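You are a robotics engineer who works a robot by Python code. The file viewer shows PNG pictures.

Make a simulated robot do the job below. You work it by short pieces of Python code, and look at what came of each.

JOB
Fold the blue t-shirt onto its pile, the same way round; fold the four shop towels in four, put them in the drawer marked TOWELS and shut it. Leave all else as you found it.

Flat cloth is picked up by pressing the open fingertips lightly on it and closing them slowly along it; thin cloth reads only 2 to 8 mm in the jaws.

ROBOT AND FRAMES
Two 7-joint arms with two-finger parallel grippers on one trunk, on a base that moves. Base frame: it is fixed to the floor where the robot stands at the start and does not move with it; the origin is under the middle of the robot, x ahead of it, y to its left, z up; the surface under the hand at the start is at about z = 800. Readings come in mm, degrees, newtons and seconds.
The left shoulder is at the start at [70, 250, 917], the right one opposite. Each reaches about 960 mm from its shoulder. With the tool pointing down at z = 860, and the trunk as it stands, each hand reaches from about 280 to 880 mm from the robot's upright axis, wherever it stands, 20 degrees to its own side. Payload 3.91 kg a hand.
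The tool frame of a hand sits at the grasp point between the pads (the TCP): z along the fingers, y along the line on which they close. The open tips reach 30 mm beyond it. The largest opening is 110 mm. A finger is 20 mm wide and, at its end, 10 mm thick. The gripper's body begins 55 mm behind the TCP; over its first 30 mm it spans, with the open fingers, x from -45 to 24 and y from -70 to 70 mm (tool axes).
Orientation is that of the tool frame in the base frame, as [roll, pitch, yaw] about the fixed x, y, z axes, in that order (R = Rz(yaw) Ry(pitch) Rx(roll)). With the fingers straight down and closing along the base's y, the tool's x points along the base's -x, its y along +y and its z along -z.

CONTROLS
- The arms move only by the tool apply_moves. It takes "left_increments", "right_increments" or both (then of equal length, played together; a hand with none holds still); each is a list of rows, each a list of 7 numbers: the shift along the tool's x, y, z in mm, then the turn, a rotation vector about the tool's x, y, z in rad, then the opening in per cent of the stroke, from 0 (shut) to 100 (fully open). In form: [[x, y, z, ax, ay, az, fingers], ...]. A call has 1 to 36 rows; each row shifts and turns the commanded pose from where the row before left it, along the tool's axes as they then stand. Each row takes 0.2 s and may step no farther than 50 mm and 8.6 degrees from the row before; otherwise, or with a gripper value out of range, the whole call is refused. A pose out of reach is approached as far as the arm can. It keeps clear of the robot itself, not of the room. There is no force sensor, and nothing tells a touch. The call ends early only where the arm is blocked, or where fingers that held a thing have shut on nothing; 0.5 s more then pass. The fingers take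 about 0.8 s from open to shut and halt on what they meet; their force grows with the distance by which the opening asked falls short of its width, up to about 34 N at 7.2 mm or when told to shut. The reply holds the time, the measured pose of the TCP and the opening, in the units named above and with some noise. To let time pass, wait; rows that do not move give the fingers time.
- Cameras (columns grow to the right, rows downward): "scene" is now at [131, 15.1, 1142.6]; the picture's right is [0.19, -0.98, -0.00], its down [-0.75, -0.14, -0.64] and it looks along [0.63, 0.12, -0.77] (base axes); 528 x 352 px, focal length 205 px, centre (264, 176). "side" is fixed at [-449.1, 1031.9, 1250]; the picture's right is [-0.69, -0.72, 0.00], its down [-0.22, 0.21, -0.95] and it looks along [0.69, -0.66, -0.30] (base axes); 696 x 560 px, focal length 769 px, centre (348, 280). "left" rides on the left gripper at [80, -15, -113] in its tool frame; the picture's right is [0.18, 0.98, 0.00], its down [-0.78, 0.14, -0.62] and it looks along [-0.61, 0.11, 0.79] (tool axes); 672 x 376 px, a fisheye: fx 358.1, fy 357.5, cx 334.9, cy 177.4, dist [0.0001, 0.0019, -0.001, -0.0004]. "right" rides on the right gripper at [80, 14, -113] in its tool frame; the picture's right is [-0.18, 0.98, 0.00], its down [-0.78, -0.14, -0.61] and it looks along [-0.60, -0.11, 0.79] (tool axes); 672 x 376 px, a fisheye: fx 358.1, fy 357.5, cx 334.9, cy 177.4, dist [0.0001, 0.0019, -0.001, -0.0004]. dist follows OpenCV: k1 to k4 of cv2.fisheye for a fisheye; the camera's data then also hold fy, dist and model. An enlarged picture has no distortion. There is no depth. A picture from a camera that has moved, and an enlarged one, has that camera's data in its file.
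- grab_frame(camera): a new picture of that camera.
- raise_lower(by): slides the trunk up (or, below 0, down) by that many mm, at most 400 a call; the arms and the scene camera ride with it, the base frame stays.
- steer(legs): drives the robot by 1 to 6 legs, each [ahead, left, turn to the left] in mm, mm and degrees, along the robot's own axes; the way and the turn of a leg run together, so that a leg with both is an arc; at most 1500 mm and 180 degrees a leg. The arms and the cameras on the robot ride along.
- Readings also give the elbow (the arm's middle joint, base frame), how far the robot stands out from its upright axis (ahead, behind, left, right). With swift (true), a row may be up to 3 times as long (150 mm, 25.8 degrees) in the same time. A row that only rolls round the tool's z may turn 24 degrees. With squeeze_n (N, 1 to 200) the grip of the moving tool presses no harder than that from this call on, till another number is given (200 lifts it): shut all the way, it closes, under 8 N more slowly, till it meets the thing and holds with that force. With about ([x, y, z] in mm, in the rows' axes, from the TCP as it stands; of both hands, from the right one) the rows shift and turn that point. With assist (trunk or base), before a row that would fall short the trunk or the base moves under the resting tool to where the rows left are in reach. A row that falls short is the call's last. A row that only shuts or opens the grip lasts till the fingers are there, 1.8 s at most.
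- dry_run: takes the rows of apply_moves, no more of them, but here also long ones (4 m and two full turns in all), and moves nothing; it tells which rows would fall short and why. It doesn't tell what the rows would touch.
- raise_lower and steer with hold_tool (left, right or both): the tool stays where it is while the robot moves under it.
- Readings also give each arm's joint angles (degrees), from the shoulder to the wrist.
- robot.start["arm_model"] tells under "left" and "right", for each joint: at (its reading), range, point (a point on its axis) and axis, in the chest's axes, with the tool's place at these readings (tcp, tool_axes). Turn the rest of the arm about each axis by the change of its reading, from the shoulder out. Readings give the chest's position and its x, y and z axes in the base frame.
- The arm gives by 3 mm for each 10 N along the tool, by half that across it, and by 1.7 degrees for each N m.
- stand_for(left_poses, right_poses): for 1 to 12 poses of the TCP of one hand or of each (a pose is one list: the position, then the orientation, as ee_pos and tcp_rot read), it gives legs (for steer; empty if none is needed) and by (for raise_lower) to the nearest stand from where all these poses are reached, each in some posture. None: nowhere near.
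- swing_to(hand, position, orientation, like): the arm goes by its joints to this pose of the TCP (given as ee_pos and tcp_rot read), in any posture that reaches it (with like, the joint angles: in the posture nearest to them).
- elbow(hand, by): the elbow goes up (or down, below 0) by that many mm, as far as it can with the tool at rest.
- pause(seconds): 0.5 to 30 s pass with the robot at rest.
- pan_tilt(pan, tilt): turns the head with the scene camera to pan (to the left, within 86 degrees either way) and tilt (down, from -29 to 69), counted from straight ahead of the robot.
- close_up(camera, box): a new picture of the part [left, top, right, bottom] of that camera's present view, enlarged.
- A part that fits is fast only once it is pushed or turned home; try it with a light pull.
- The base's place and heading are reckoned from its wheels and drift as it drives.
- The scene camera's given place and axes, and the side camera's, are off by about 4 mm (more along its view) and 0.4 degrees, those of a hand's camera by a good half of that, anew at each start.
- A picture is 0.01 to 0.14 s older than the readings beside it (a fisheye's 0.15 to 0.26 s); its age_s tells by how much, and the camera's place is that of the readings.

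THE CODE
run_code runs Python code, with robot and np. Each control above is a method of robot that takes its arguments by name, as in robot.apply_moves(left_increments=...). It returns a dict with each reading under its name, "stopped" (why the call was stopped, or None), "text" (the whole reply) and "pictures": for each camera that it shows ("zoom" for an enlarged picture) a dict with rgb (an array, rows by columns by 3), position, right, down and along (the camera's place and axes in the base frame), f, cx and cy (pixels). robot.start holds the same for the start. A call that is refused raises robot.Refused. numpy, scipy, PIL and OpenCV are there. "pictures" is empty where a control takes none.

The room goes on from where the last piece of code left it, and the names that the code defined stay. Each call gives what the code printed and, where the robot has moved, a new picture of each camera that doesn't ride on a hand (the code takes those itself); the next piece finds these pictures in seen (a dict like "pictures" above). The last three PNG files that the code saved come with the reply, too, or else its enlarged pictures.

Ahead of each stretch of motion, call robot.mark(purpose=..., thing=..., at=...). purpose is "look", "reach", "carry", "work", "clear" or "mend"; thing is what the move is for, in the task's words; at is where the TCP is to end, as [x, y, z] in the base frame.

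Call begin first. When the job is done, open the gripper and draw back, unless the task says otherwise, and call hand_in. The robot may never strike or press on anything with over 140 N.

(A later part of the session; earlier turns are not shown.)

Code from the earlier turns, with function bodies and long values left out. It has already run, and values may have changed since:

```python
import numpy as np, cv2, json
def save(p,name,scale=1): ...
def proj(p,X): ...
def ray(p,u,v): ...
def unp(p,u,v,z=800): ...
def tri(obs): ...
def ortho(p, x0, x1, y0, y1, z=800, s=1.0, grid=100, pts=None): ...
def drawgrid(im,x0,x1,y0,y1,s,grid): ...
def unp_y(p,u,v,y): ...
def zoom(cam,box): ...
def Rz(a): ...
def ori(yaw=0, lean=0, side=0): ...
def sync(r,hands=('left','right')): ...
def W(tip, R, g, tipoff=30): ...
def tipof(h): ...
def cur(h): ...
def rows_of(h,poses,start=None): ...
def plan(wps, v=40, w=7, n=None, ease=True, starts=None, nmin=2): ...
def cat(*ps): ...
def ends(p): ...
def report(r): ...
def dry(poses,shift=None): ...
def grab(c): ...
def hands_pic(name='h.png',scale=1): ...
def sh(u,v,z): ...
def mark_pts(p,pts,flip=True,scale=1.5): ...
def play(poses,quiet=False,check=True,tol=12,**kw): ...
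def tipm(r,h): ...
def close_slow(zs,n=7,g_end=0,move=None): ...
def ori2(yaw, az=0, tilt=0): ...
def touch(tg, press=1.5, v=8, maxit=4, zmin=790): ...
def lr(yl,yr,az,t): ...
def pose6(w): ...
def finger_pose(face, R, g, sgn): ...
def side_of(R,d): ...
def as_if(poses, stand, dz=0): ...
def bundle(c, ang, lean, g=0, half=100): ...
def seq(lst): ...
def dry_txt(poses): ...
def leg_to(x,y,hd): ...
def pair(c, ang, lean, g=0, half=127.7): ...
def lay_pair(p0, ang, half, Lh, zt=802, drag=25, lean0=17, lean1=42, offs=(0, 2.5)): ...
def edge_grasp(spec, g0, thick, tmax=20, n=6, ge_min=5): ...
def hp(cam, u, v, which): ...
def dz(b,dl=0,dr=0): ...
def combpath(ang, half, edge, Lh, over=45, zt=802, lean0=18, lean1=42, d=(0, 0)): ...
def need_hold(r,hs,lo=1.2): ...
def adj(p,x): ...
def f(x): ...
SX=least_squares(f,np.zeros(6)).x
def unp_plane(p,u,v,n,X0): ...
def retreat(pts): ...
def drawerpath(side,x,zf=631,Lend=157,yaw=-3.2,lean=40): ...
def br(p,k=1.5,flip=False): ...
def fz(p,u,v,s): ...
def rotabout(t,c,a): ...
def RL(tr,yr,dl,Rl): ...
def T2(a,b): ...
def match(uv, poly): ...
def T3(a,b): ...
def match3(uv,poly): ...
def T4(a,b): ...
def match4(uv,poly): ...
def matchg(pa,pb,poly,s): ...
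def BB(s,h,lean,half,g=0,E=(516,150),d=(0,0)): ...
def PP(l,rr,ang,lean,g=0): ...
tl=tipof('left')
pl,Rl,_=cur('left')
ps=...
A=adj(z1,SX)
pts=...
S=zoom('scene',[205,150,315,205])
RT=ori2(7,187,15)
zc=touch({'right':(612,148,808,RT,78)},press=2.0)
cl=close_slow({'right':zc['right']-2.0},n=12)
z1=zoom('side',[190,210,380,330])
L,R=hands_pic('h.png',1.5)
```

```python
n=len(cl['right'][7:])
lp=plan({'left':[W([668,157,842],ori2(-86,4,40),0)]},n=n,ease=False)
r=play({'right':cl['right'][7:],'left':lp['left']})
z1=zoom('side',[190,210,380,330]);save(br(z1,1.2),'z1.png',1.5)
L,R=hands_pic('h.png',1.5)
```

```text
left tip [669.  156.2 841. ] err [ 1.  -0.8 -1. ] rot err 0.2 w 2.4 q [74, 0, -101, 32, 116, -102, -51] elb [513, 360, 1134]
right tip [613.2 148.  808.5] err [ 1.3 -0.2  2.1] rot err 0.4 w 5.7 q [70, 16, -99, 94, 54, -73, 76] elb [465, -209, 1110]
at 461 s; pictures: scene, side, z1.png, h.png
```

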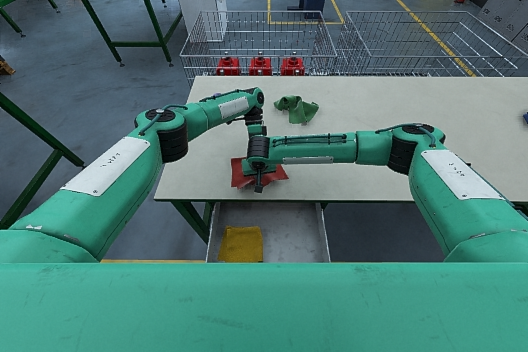

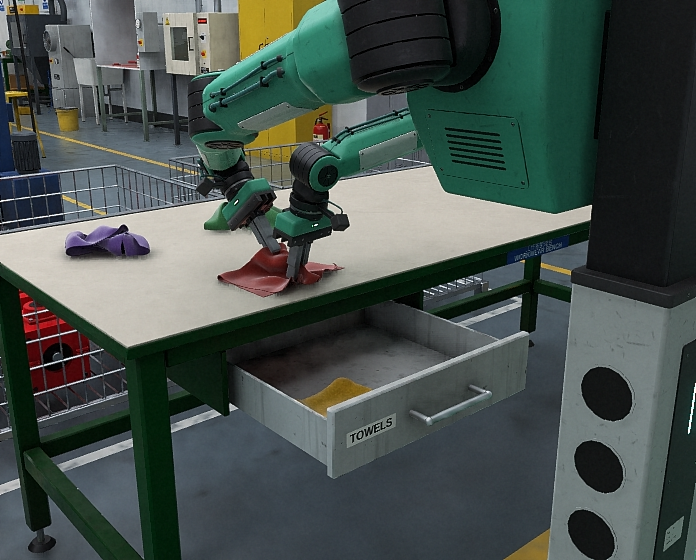

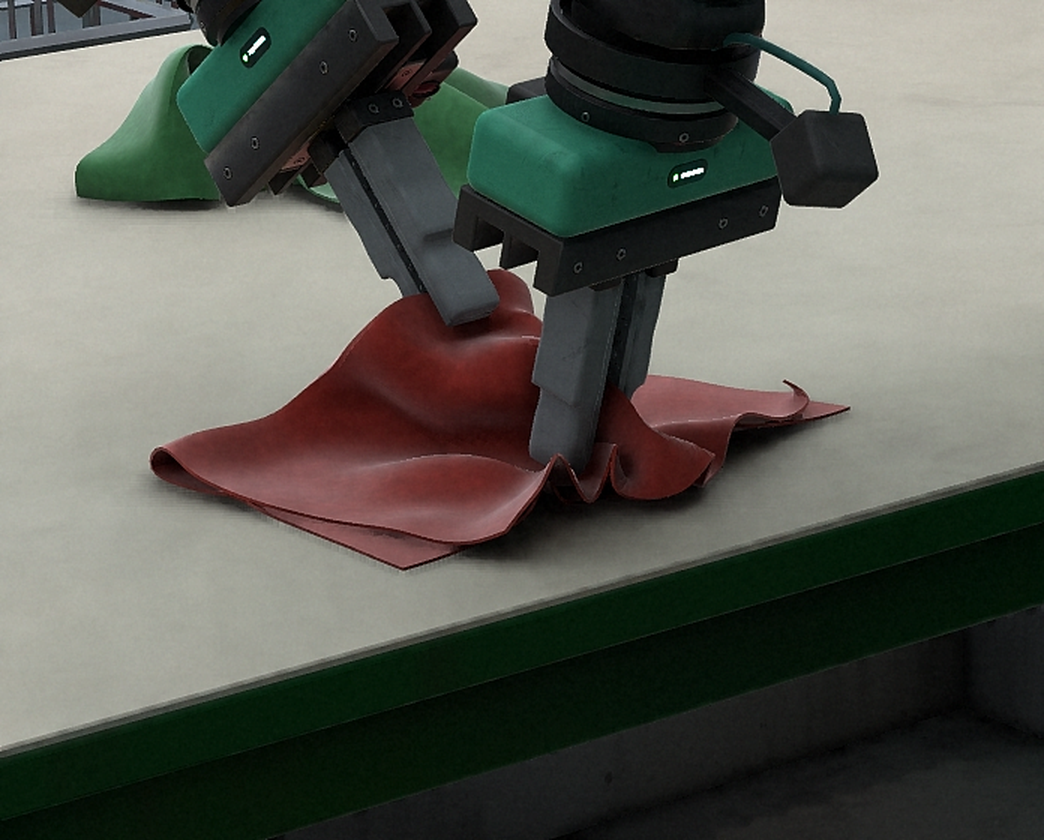

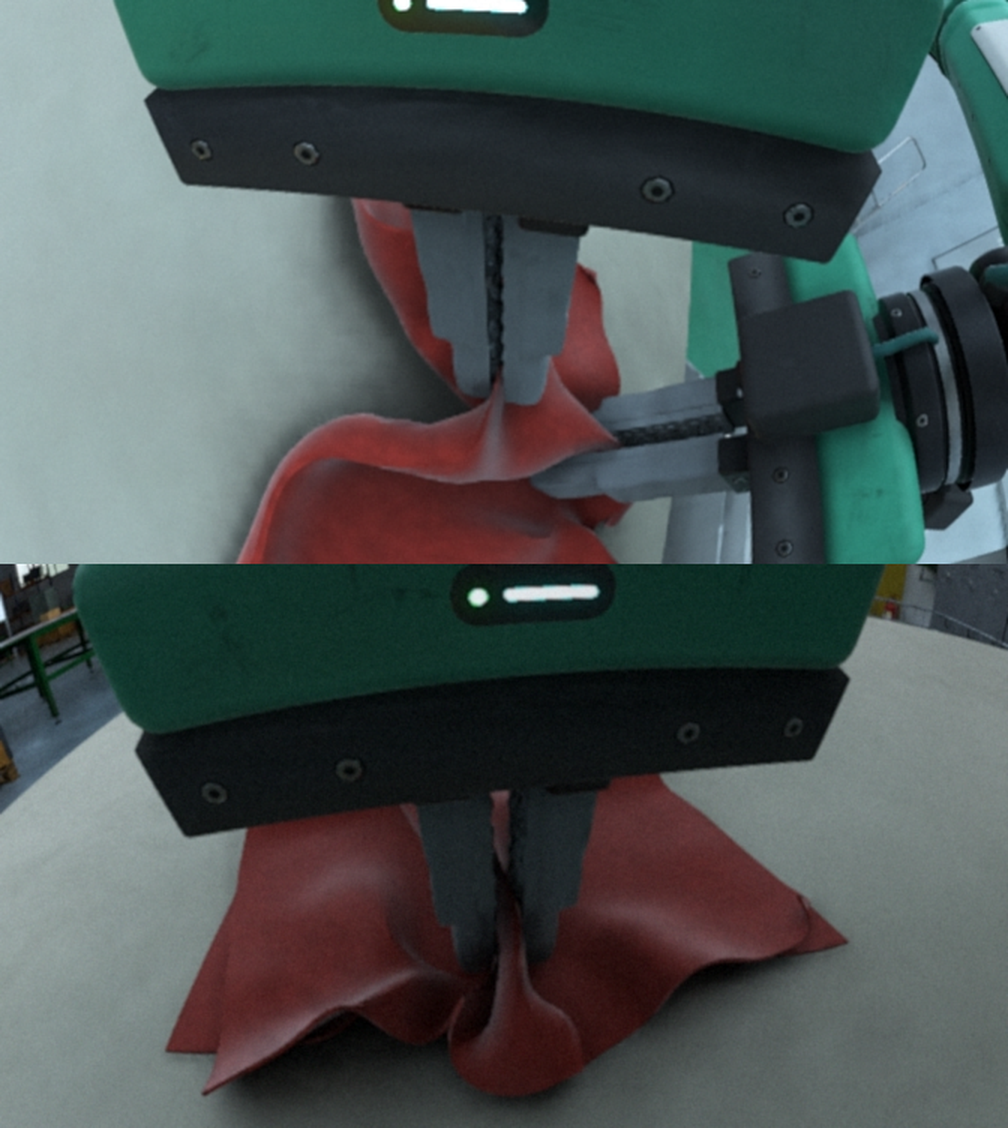

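```python
ps=plan({'right':[W([606,147,870],ori2(7,187,12),0),W([592,146,935],ori2(6,186,4),0)],'left':[W([663,155,898],ori2(-85,5,44),0),W([653,153,956],ori2(-85,5,52),0)]},v=24)
print(dry_txt(ps))
robot.mark(purpose='work',thing='red shop towel',at=[590,146,965])
r=play(ps)
z1=zoom('side',[200,140,390,310]);save(br(z1,1.2),'z1.png',1.5)
L,R=hands_pic('h.png',1.5)
z2=zoom('scene',[205,120,315,205]);save(br(z2,1.3),'z2.png',1.5)
```

```text
every row is in reach
left tip [653.8 152.7 955.3] err [ 0.7 -0.4 -0.7] rot err 0.3 w 2.4 q [82, 2, -102, 37, 130, -114, -43] elb [526, 374, 1182]
right tip [592.8 146.2 935.4] err [0.8 0.2 0.4] rot err 0.2 w 3.5 q [79, 17, -90, 98, 75, -87, 73] elb [481, -214, 1172]
at 463 s; pictures: scene, side, z1.png, h.png, z2.png
```

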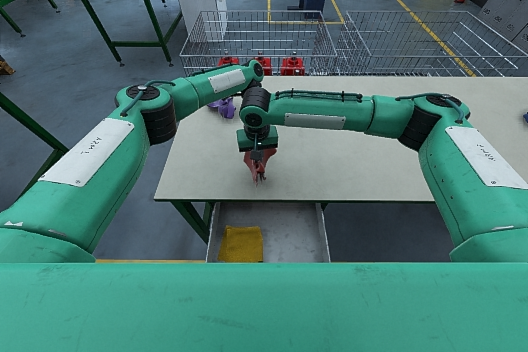

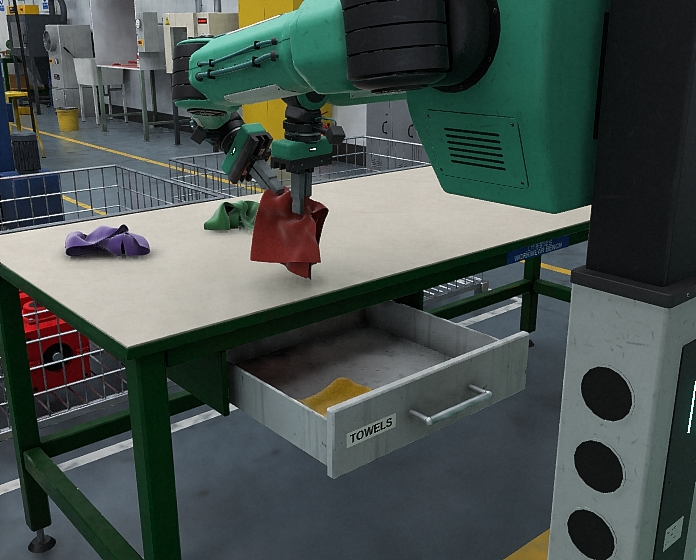

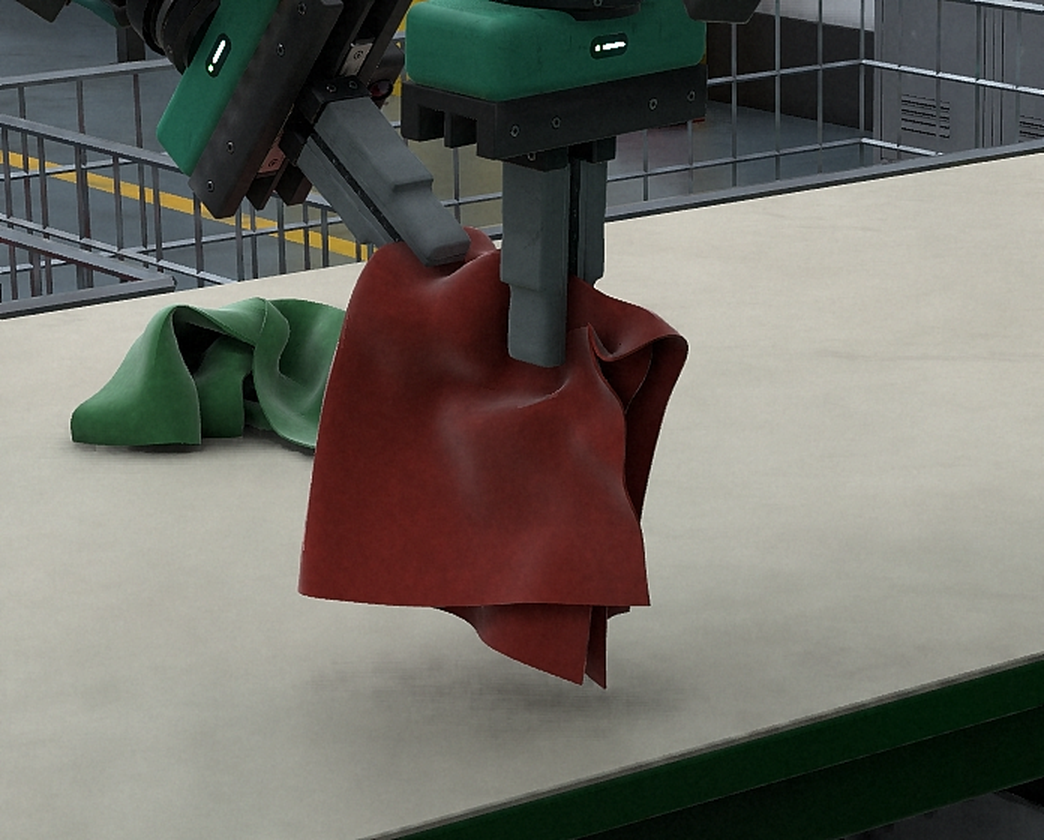

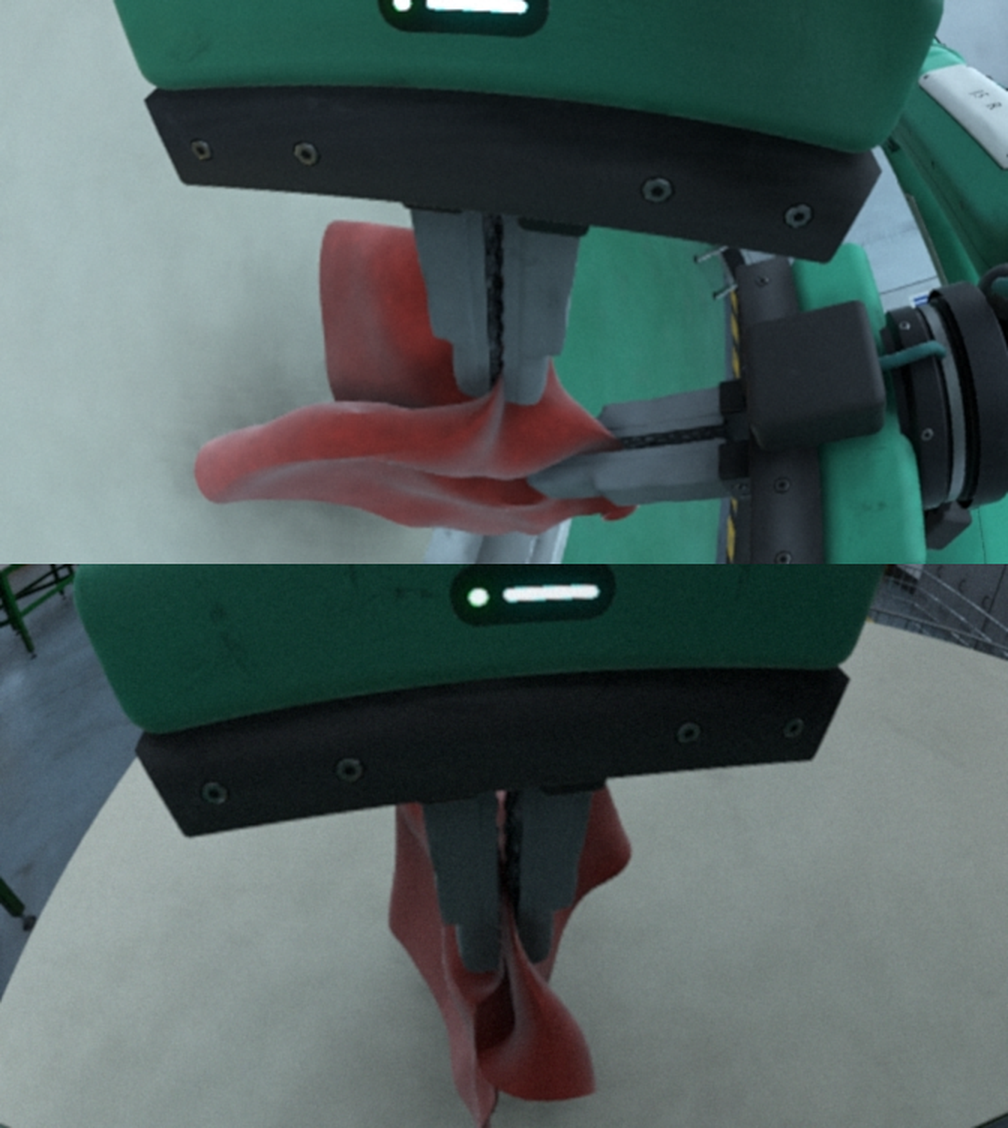

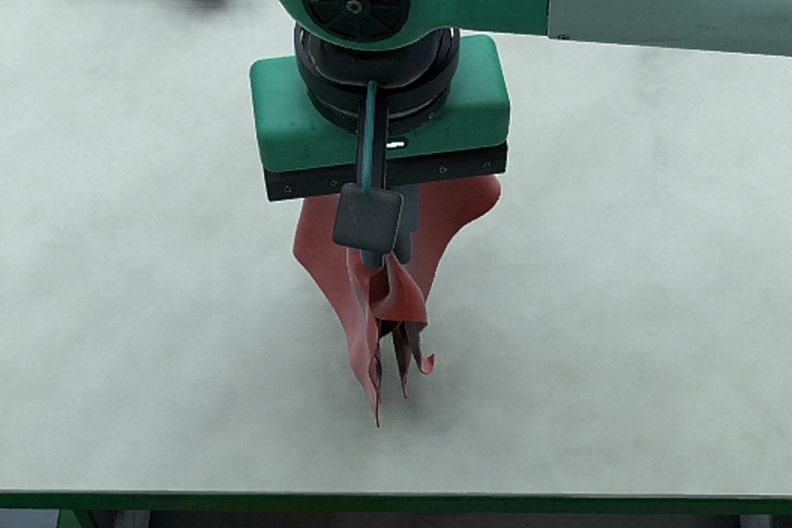

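```python
pl,Rl,_=cur('left');pr,Rr,_=cur('right')
p0={'left':[(pl,Rl,10),(pl,Rl,16)],'right':[(pr,Rr,0)]*2}
p1=plan({'left':[W([682,156,975],ori2(-85,5,44),18),W([720,230,990],ori2(-80,5,20),26),W([740,330,960],ori2(-60),36),W([745,365,945],ori2(-50),40)],
 'right':[W([588,148,942],ori2(5,186,3),0),W([545,215,955],ori2(1),0),W([455,380,925],ori2(-3.2,266.8,4),0),W([418,420,800],ori2(-3.2,266.8,10),0)]},v=30,starts=ends(p0))
robot.mark(purpose='carry',thing='red shop towel',at=[418,415,830])
r=play(cat(p0,p1))
z1=zoom('side',[150,280,370,470]);save(br(z1,1.4),'z1.png',1.3)
z2=zoom('scene',[140,180,270,270]);save(br(z2,1.4),'z2.png',1.5)
R=grab('right');save(br(R,1.3,True),'h.png',1.5)
```

```text
left tip [746.3 364.2 944.7] err [ 1.5 -0.7 -0.3] rot err 0.5 w 39.4 q [97, 35, -113, 80, 100, -72, -6] elb [478, 598, 1278]
right tip [419.  420.  801.3] err [ 1.  -0.1  1.3] rot err 0.2 w 3.5 q [64, -16, -102, 81, 63, -73, 102] elb [448, 15, 1073]
at 470 s; pictures: scene, side, z1.png, z2.png, h.png
```

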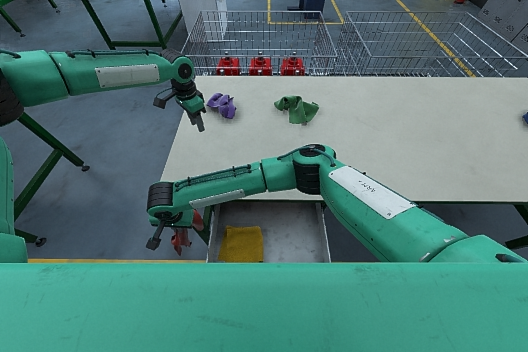

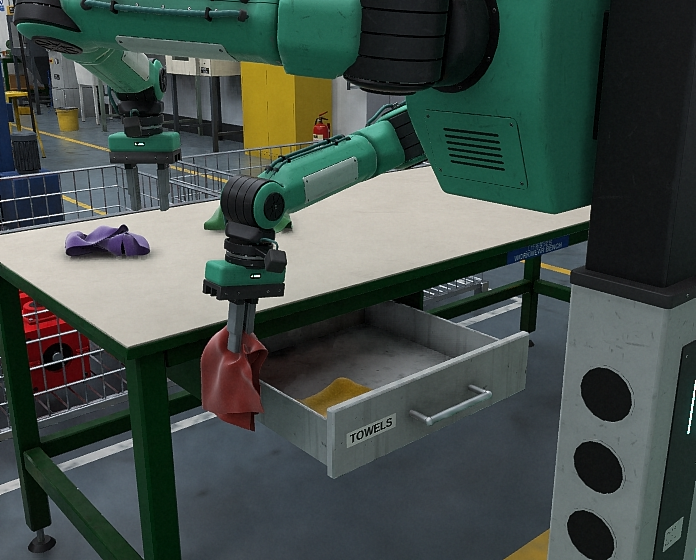

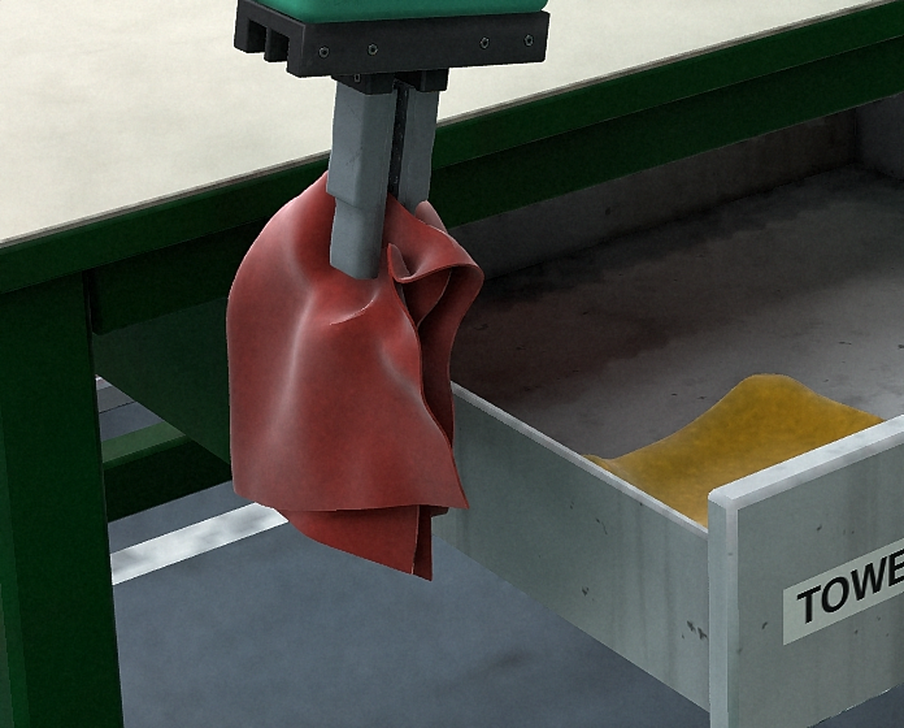

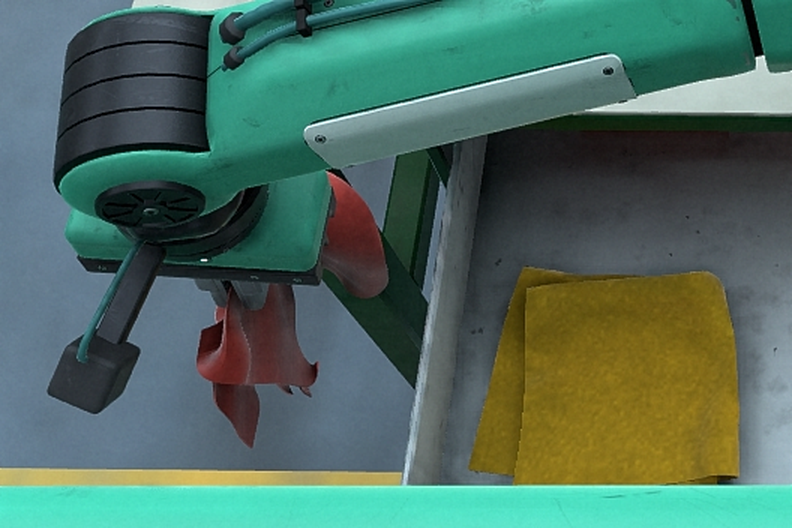

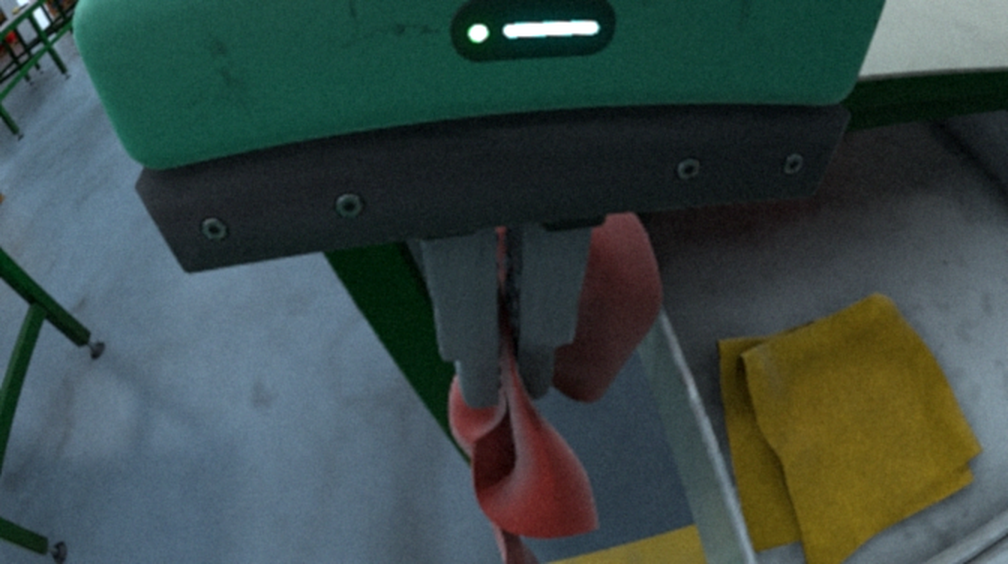

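```python
def DB(side,x,s,z,lean,yaw=-3.2,g=0):
    wall=np.array([x,(338 if side>0 else -86)-0.055*(x-310),0.]);u=-side*np.array([np.sin(np.radians(3.2)),np.cos(np.radians(3.2)),0])
    return W(wall+u*s+[0,0,z],ori2(yaw,-3.2-90*side,lean),g)
ps=plan({'right':[DB(1,420,-62,762,14,14),DB(1,414,-25,745,24,14),DB(1,408,12,730,34,6),DB(1,406,40,712,40,0)]},v=14)
robot.mark(purpose='carry',thing='red shop towel',at=[405,275,735])
r=play(ps)
z1=zoom('side',[200,300,380,450]);save(br(z1,1.4),'z1.png',1.3)
z2=zoom('scene',[170,200,280,270]);save(br(z2,1.4),'z2.png',1.5)
R=grab('right');save(br(R,1.3,True),'h.png',1.5)
```

```text
left tip [746.2 364.2 944.5] err [ 1.4 -0.7 -0.5] rot err 0.5 w 39.4 q [97, 35, -113, 80, 100, -72, -6] elb [478, 598, 1278]
right tip [404.9 292.8 712.8] err [ 1.  -0.   0.7] rot err 0.2 w 3.5 q [49, 16, -103, 100, 39, -36, 95] elb [389, -206, 984]
at 474 s; pictures: scene, side, z1.png, z2.png, h.png
```

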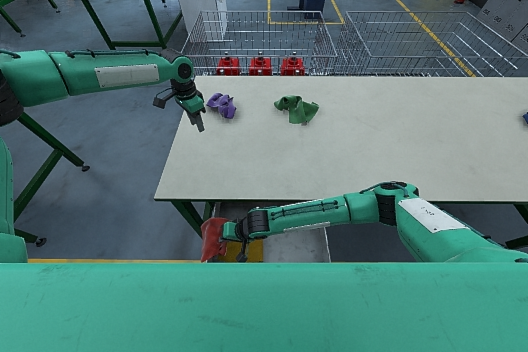

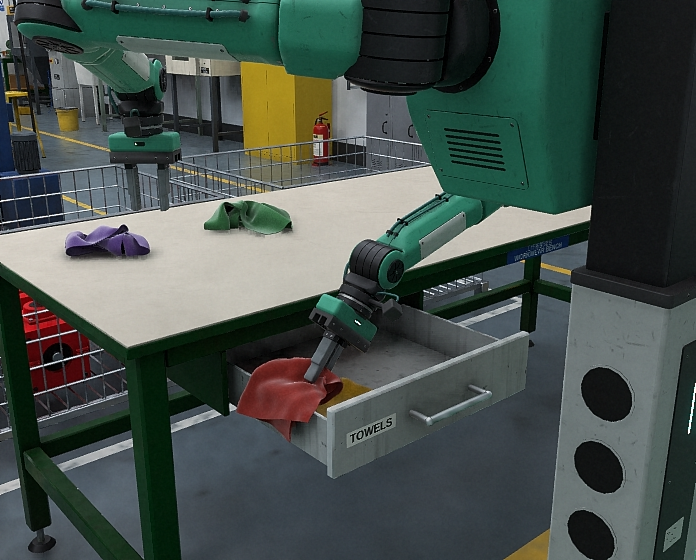

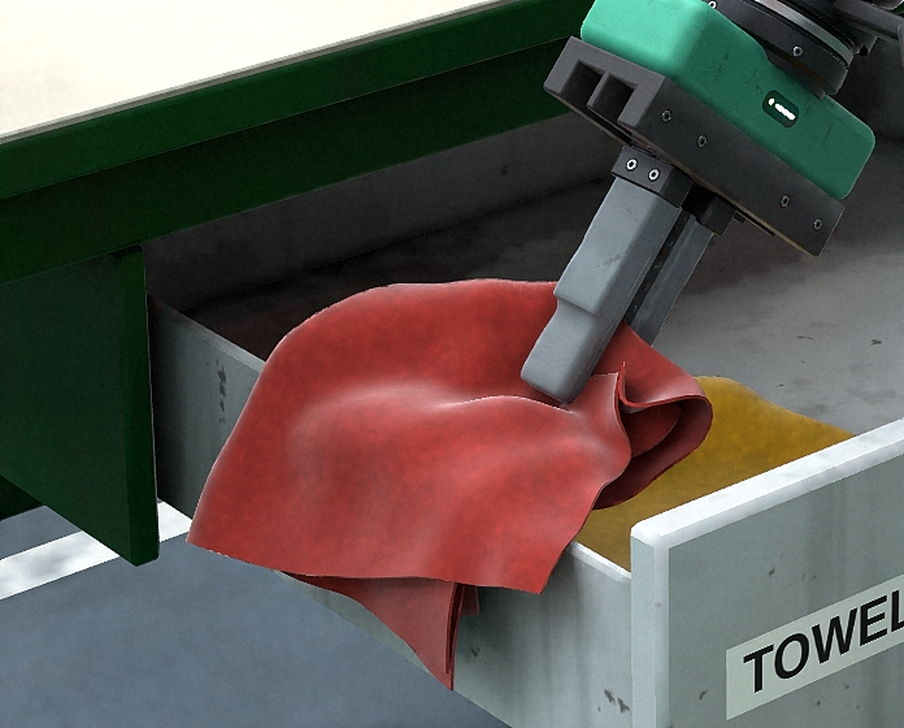

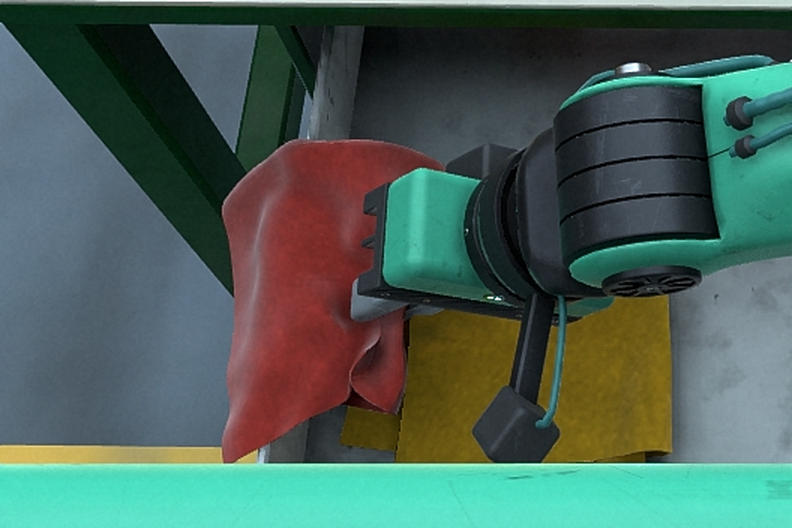

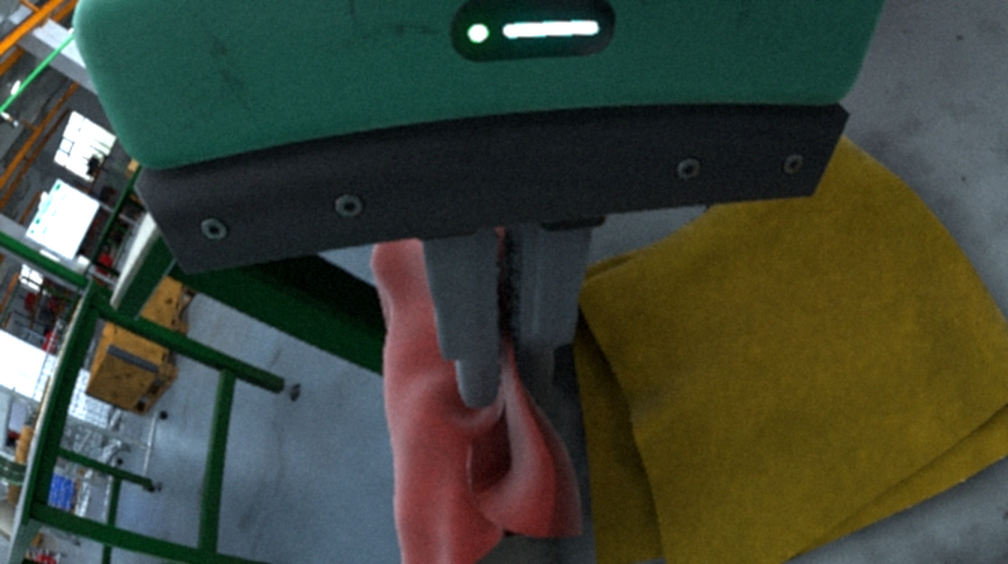

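```python
ps=plan({'right':[DB(1,403,85,684,42,-3.2),DB(1,403,120,664,42,-3.2),DB(1,404,144,654,42,-3.2)]},v=14)
robot.mark(purpose='carry',thing='red shop towel',at=[396,170,677])
r=play(ps)
z1=zoom('side',[220,310,420,450]);save(br(z1,1.6),'z1.png',1.3)
z2=zoom('scene',[195,205,285,268]);save(br(z2,1.6),'z2.png',1.8)
R=grab('right');save(br(R,1.4,True),'h.png',1.5)
```

```text
left tip [746.5 363.7 944.8] err [ 1.6 -1.2 -0.2] rot err 0.4 w 39.4 q [97, 35, -113, 80, 100, -72, -6] elb [478, 598, 1278]
right tip [397.1 189.4 654.7] err [1.1 0.3 0.7] rot err 0.1 w 3.5 q [46, 28, -108, 99, 40, -22, 90] elb [353, -284, 993]
at 476 s; pictures: scene, side, z1.png, z2.png, h.png
```

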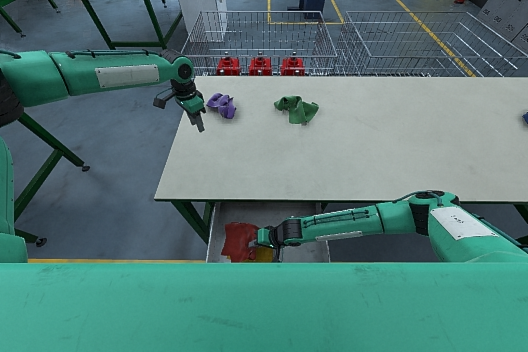

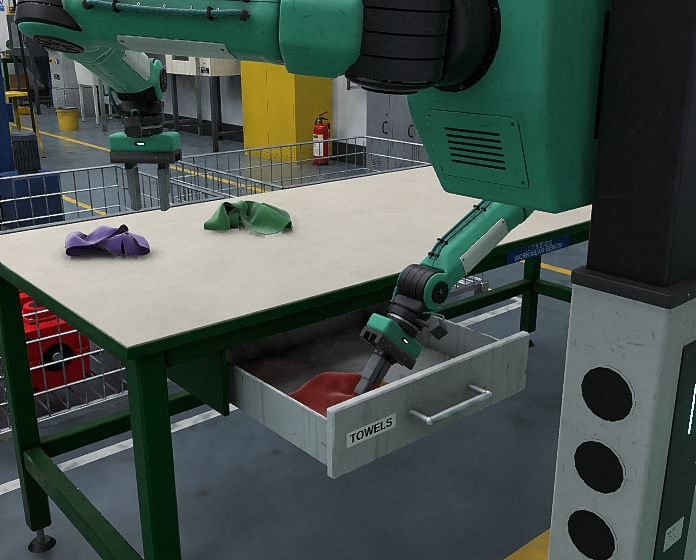

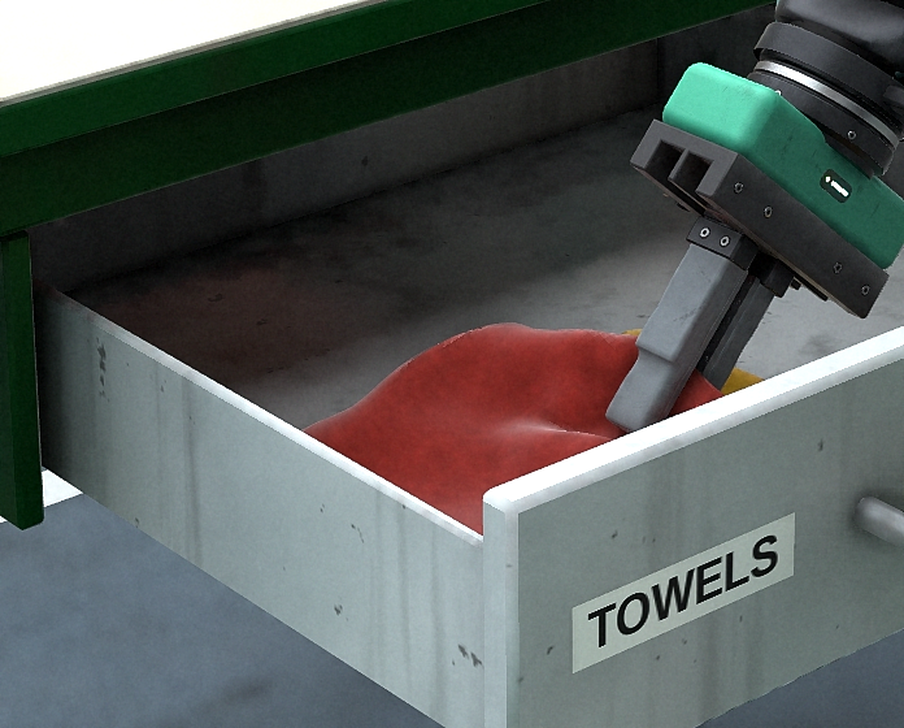

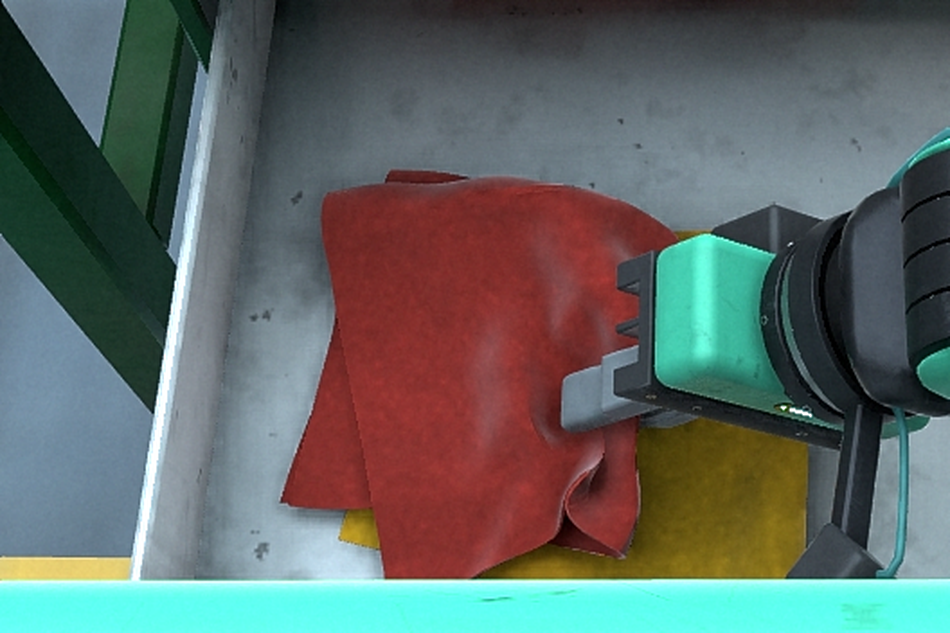

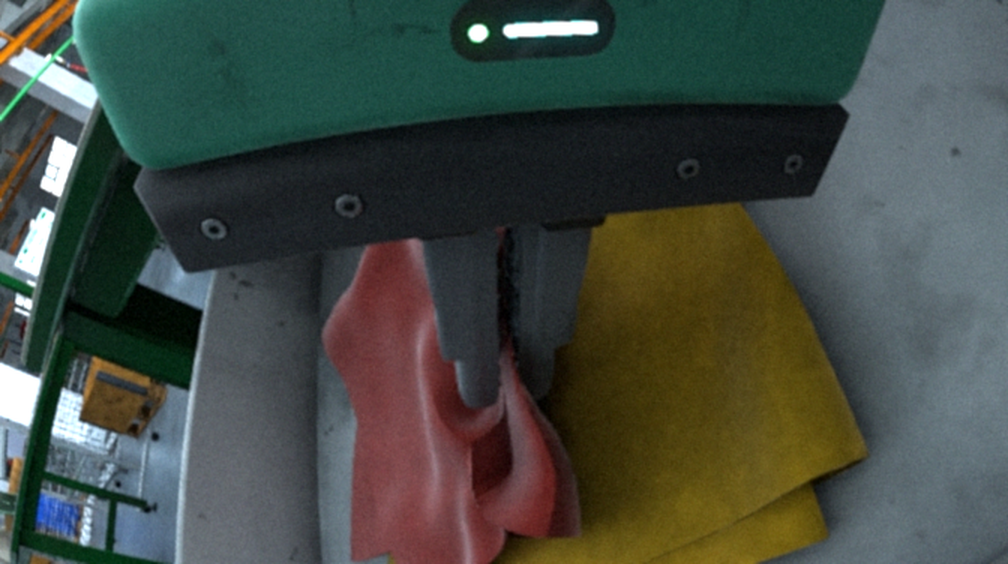

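```python
ps=plan({'right':[DB(1,404,125,705,30),DB(1,410,105,800,10),W([430,180,930],ori2(45),0),W([465,90,1050],ori2(125),0),W([485,45,1115],ori2(205),0)],
 'left':[W([745,365,946],ori2(-52),40),W([740,360,950],ori2(-58),40),W([715,330,965],ori2(-78,55,22),38),W([670,245,990],ori2(-108,52,56),34),W([612,135,1012],ori2(-135,45,86),30)]},v=36,w=8.2)
print(len(ps['left']));dry(ps)
robot.mark(purpose='mend',thing='red shop towel',at=[485,45,1145])
r=play(ps)
z3=zoom('left',[220,0,460,220]);save(br(z3,1.3,True),'z3.png',1.3)
z2=zoom('scene',[200,110,340,268]);save(br(z2,1.3),'z2.png',1.8)
z1=zoom('side',[290,80,450,250]);save(br(z1,1.3),'z1.png',1.5)
```

```text
32
every row is in reach
left tip [ 613.4  134.8 1010.7] err [ 1.4 -0.3 -1.4] rot err 0.4 w 30.2 q [60, 21, -68, 62, 146, -95, -94] elb [470, 511, 1065]
right tip [ 485.9   45.2 1115.7] err [0.8 0.1 0.7] rot err 0.5 w 3.5 q [97, 33, -82, 122, 100, -97, -118] elb [436, -320, 1290]
at 484 s; pictures: scene, side, z3.png, z2.png, z1.png
```

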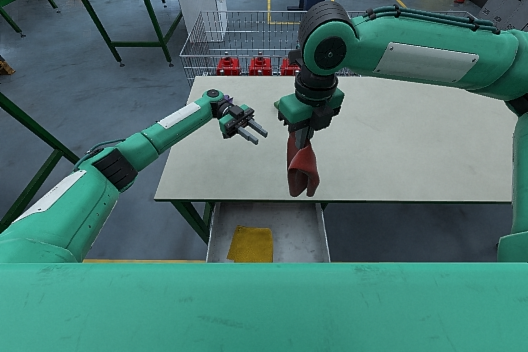

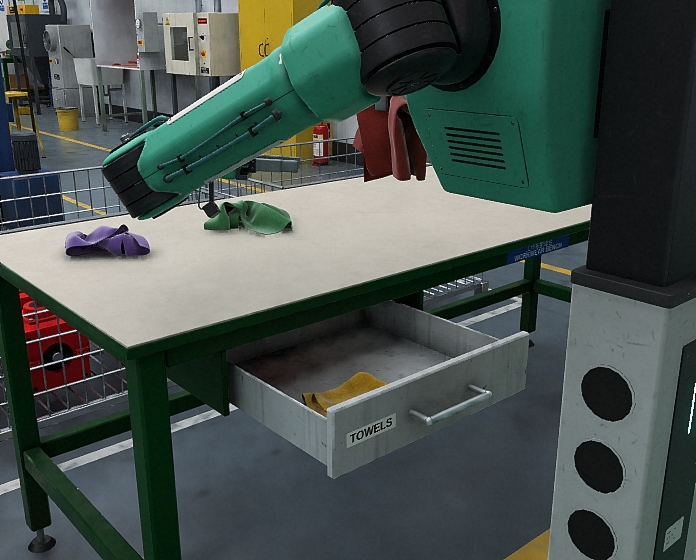

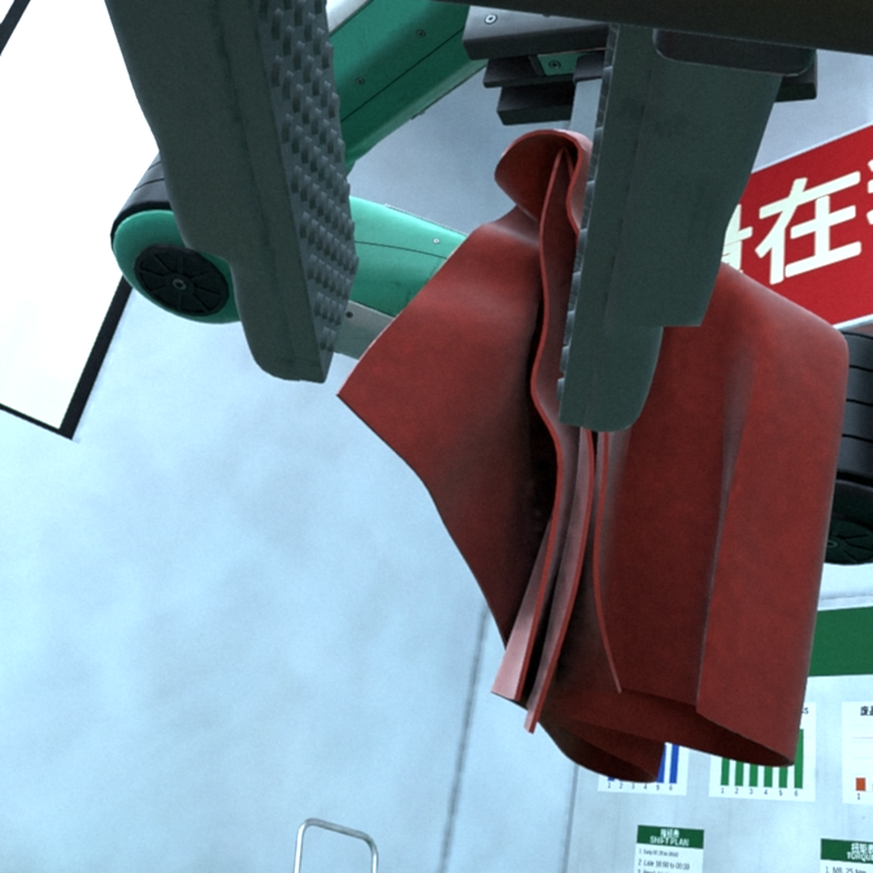

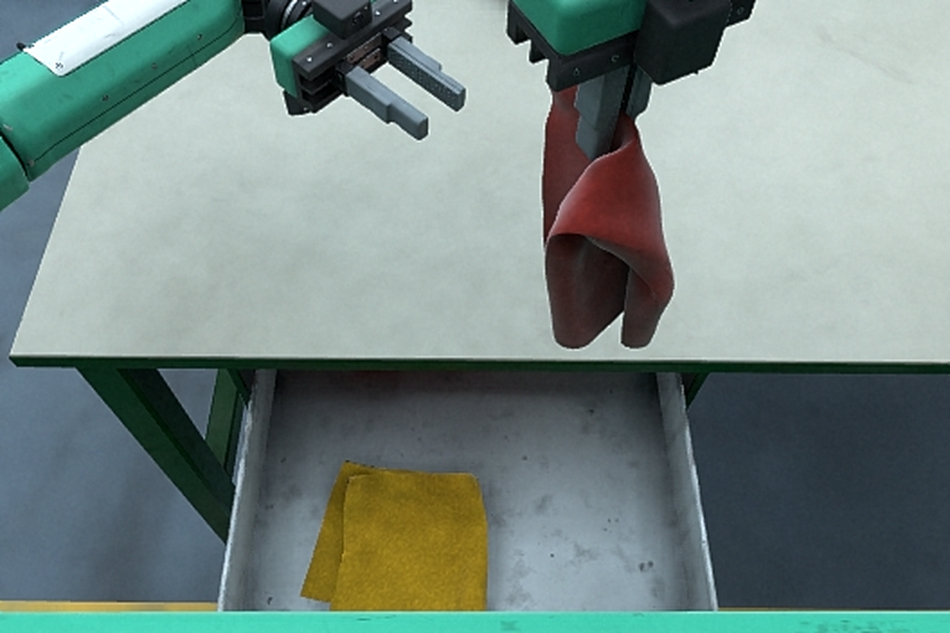

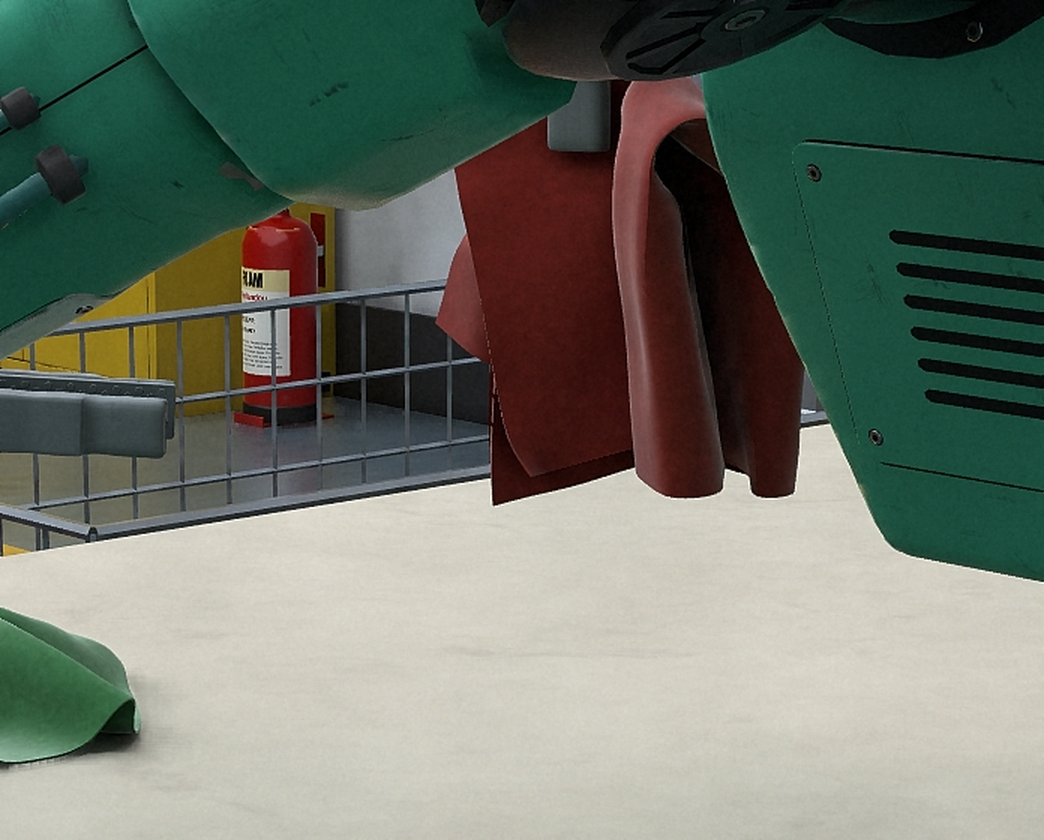

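```python
A=adj(z1,SX)
c=T3((338,396),(437,320));print('T1',c)
print('bottom edge',matchg(fz(z3,380,436,1.3),A,[(437,320),(455,340),(488,361)],1.5),matchg(fz(z3,405,462,1.3),A,[(437,320),(455,340),(488,361),(520,380)],1.5))
print('top edge',matchg(fz(z3,400,312,1.3),A,[(437,320),(447,278),(457,250),(467,234)],1.5),matchg(fz(z3,445,258,1.3),A,[(437,320),(447,278),(457,250),(467,234)],1.5))
print('inner',T3((532,732),(494,504)),'T2',T3((619,691),(533,477)))
```

```text
T1 (array([ 565.8,   35.2, 1043.8]), 0.7)
bottom edge (array([ 552.7,   37.6, 1038. ]), 0.1, array([458., 342.])) (array([ 543.6,   37.6, 1035. ]), 0.0, array([476., 353.]))
top edge (array([ 554.5,   36.3, 1071.1]), 0.0, array([457., 250.])) (array([ 547.5,   42.2, 1082.8]), 5.7, array([467., 234.]))
inner (array([511.2,  59.8, 984.8]), 2.1) T2 (array([488.1,  63.6, 998.7]), 1.5)
at 484 s; pictures: none, as the robot has not moved
```

```python
def predict(c,h,dyaw):
    t=tipof(h);return t+Rz(dyaw).apply(np.array(c)-t)
T1=predict(c[0],'right',35);RLg=ori2(33-180,33,73);a=RLg.apply([0,0,1]);t=-RLg.apply([1,0,0]);pg=T1+25*a+14*t;print(T1,pg)
ps=plan({'right':[W([485,45,1115],ori2(240),0)],'left':[W(pg-a*55,RLg,34)]},v=20,w=8)
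robot.mark(purpose='mend',thing='red shop towel',at=[float(v) for v in W(pg,RLg,0)[0]])
r=play(ps)
z3=zoom('left',[220,0,460,220]);save(br(z3,1.3,True),'z3.png',1.3)
z1=zoom('side',[290,80,450,250]);save(br(z1,1.3),'z1.png',1.5)
z2=zoom('scene',[230,100,340,200]);save(br(z2,1.3),'z2.png',1.8)
```

```text
[ 556.80853425   83.31728602 1043.8       ] [ 533.32506832   68.06694493 1049.87897397]
left tip [ 578.6   95.3 1064.9] err [ 1.2 -1.4 -1.1] rot err 0.2 w 33.2 q [69, 18, -71, 69, 141, -97, -88] elb [500, 484, 1116]
right tip [ 486.    44.9 1114.9] err [ 1.1 -0.2 -0.1] rot err 0.2 w 3.5 q [95, 33, -80, 121, 100, -99, -154] elb [438, -318, 1279]
at 486 s; pictures: scene, side, z3.png, z1.png, z2.png
```

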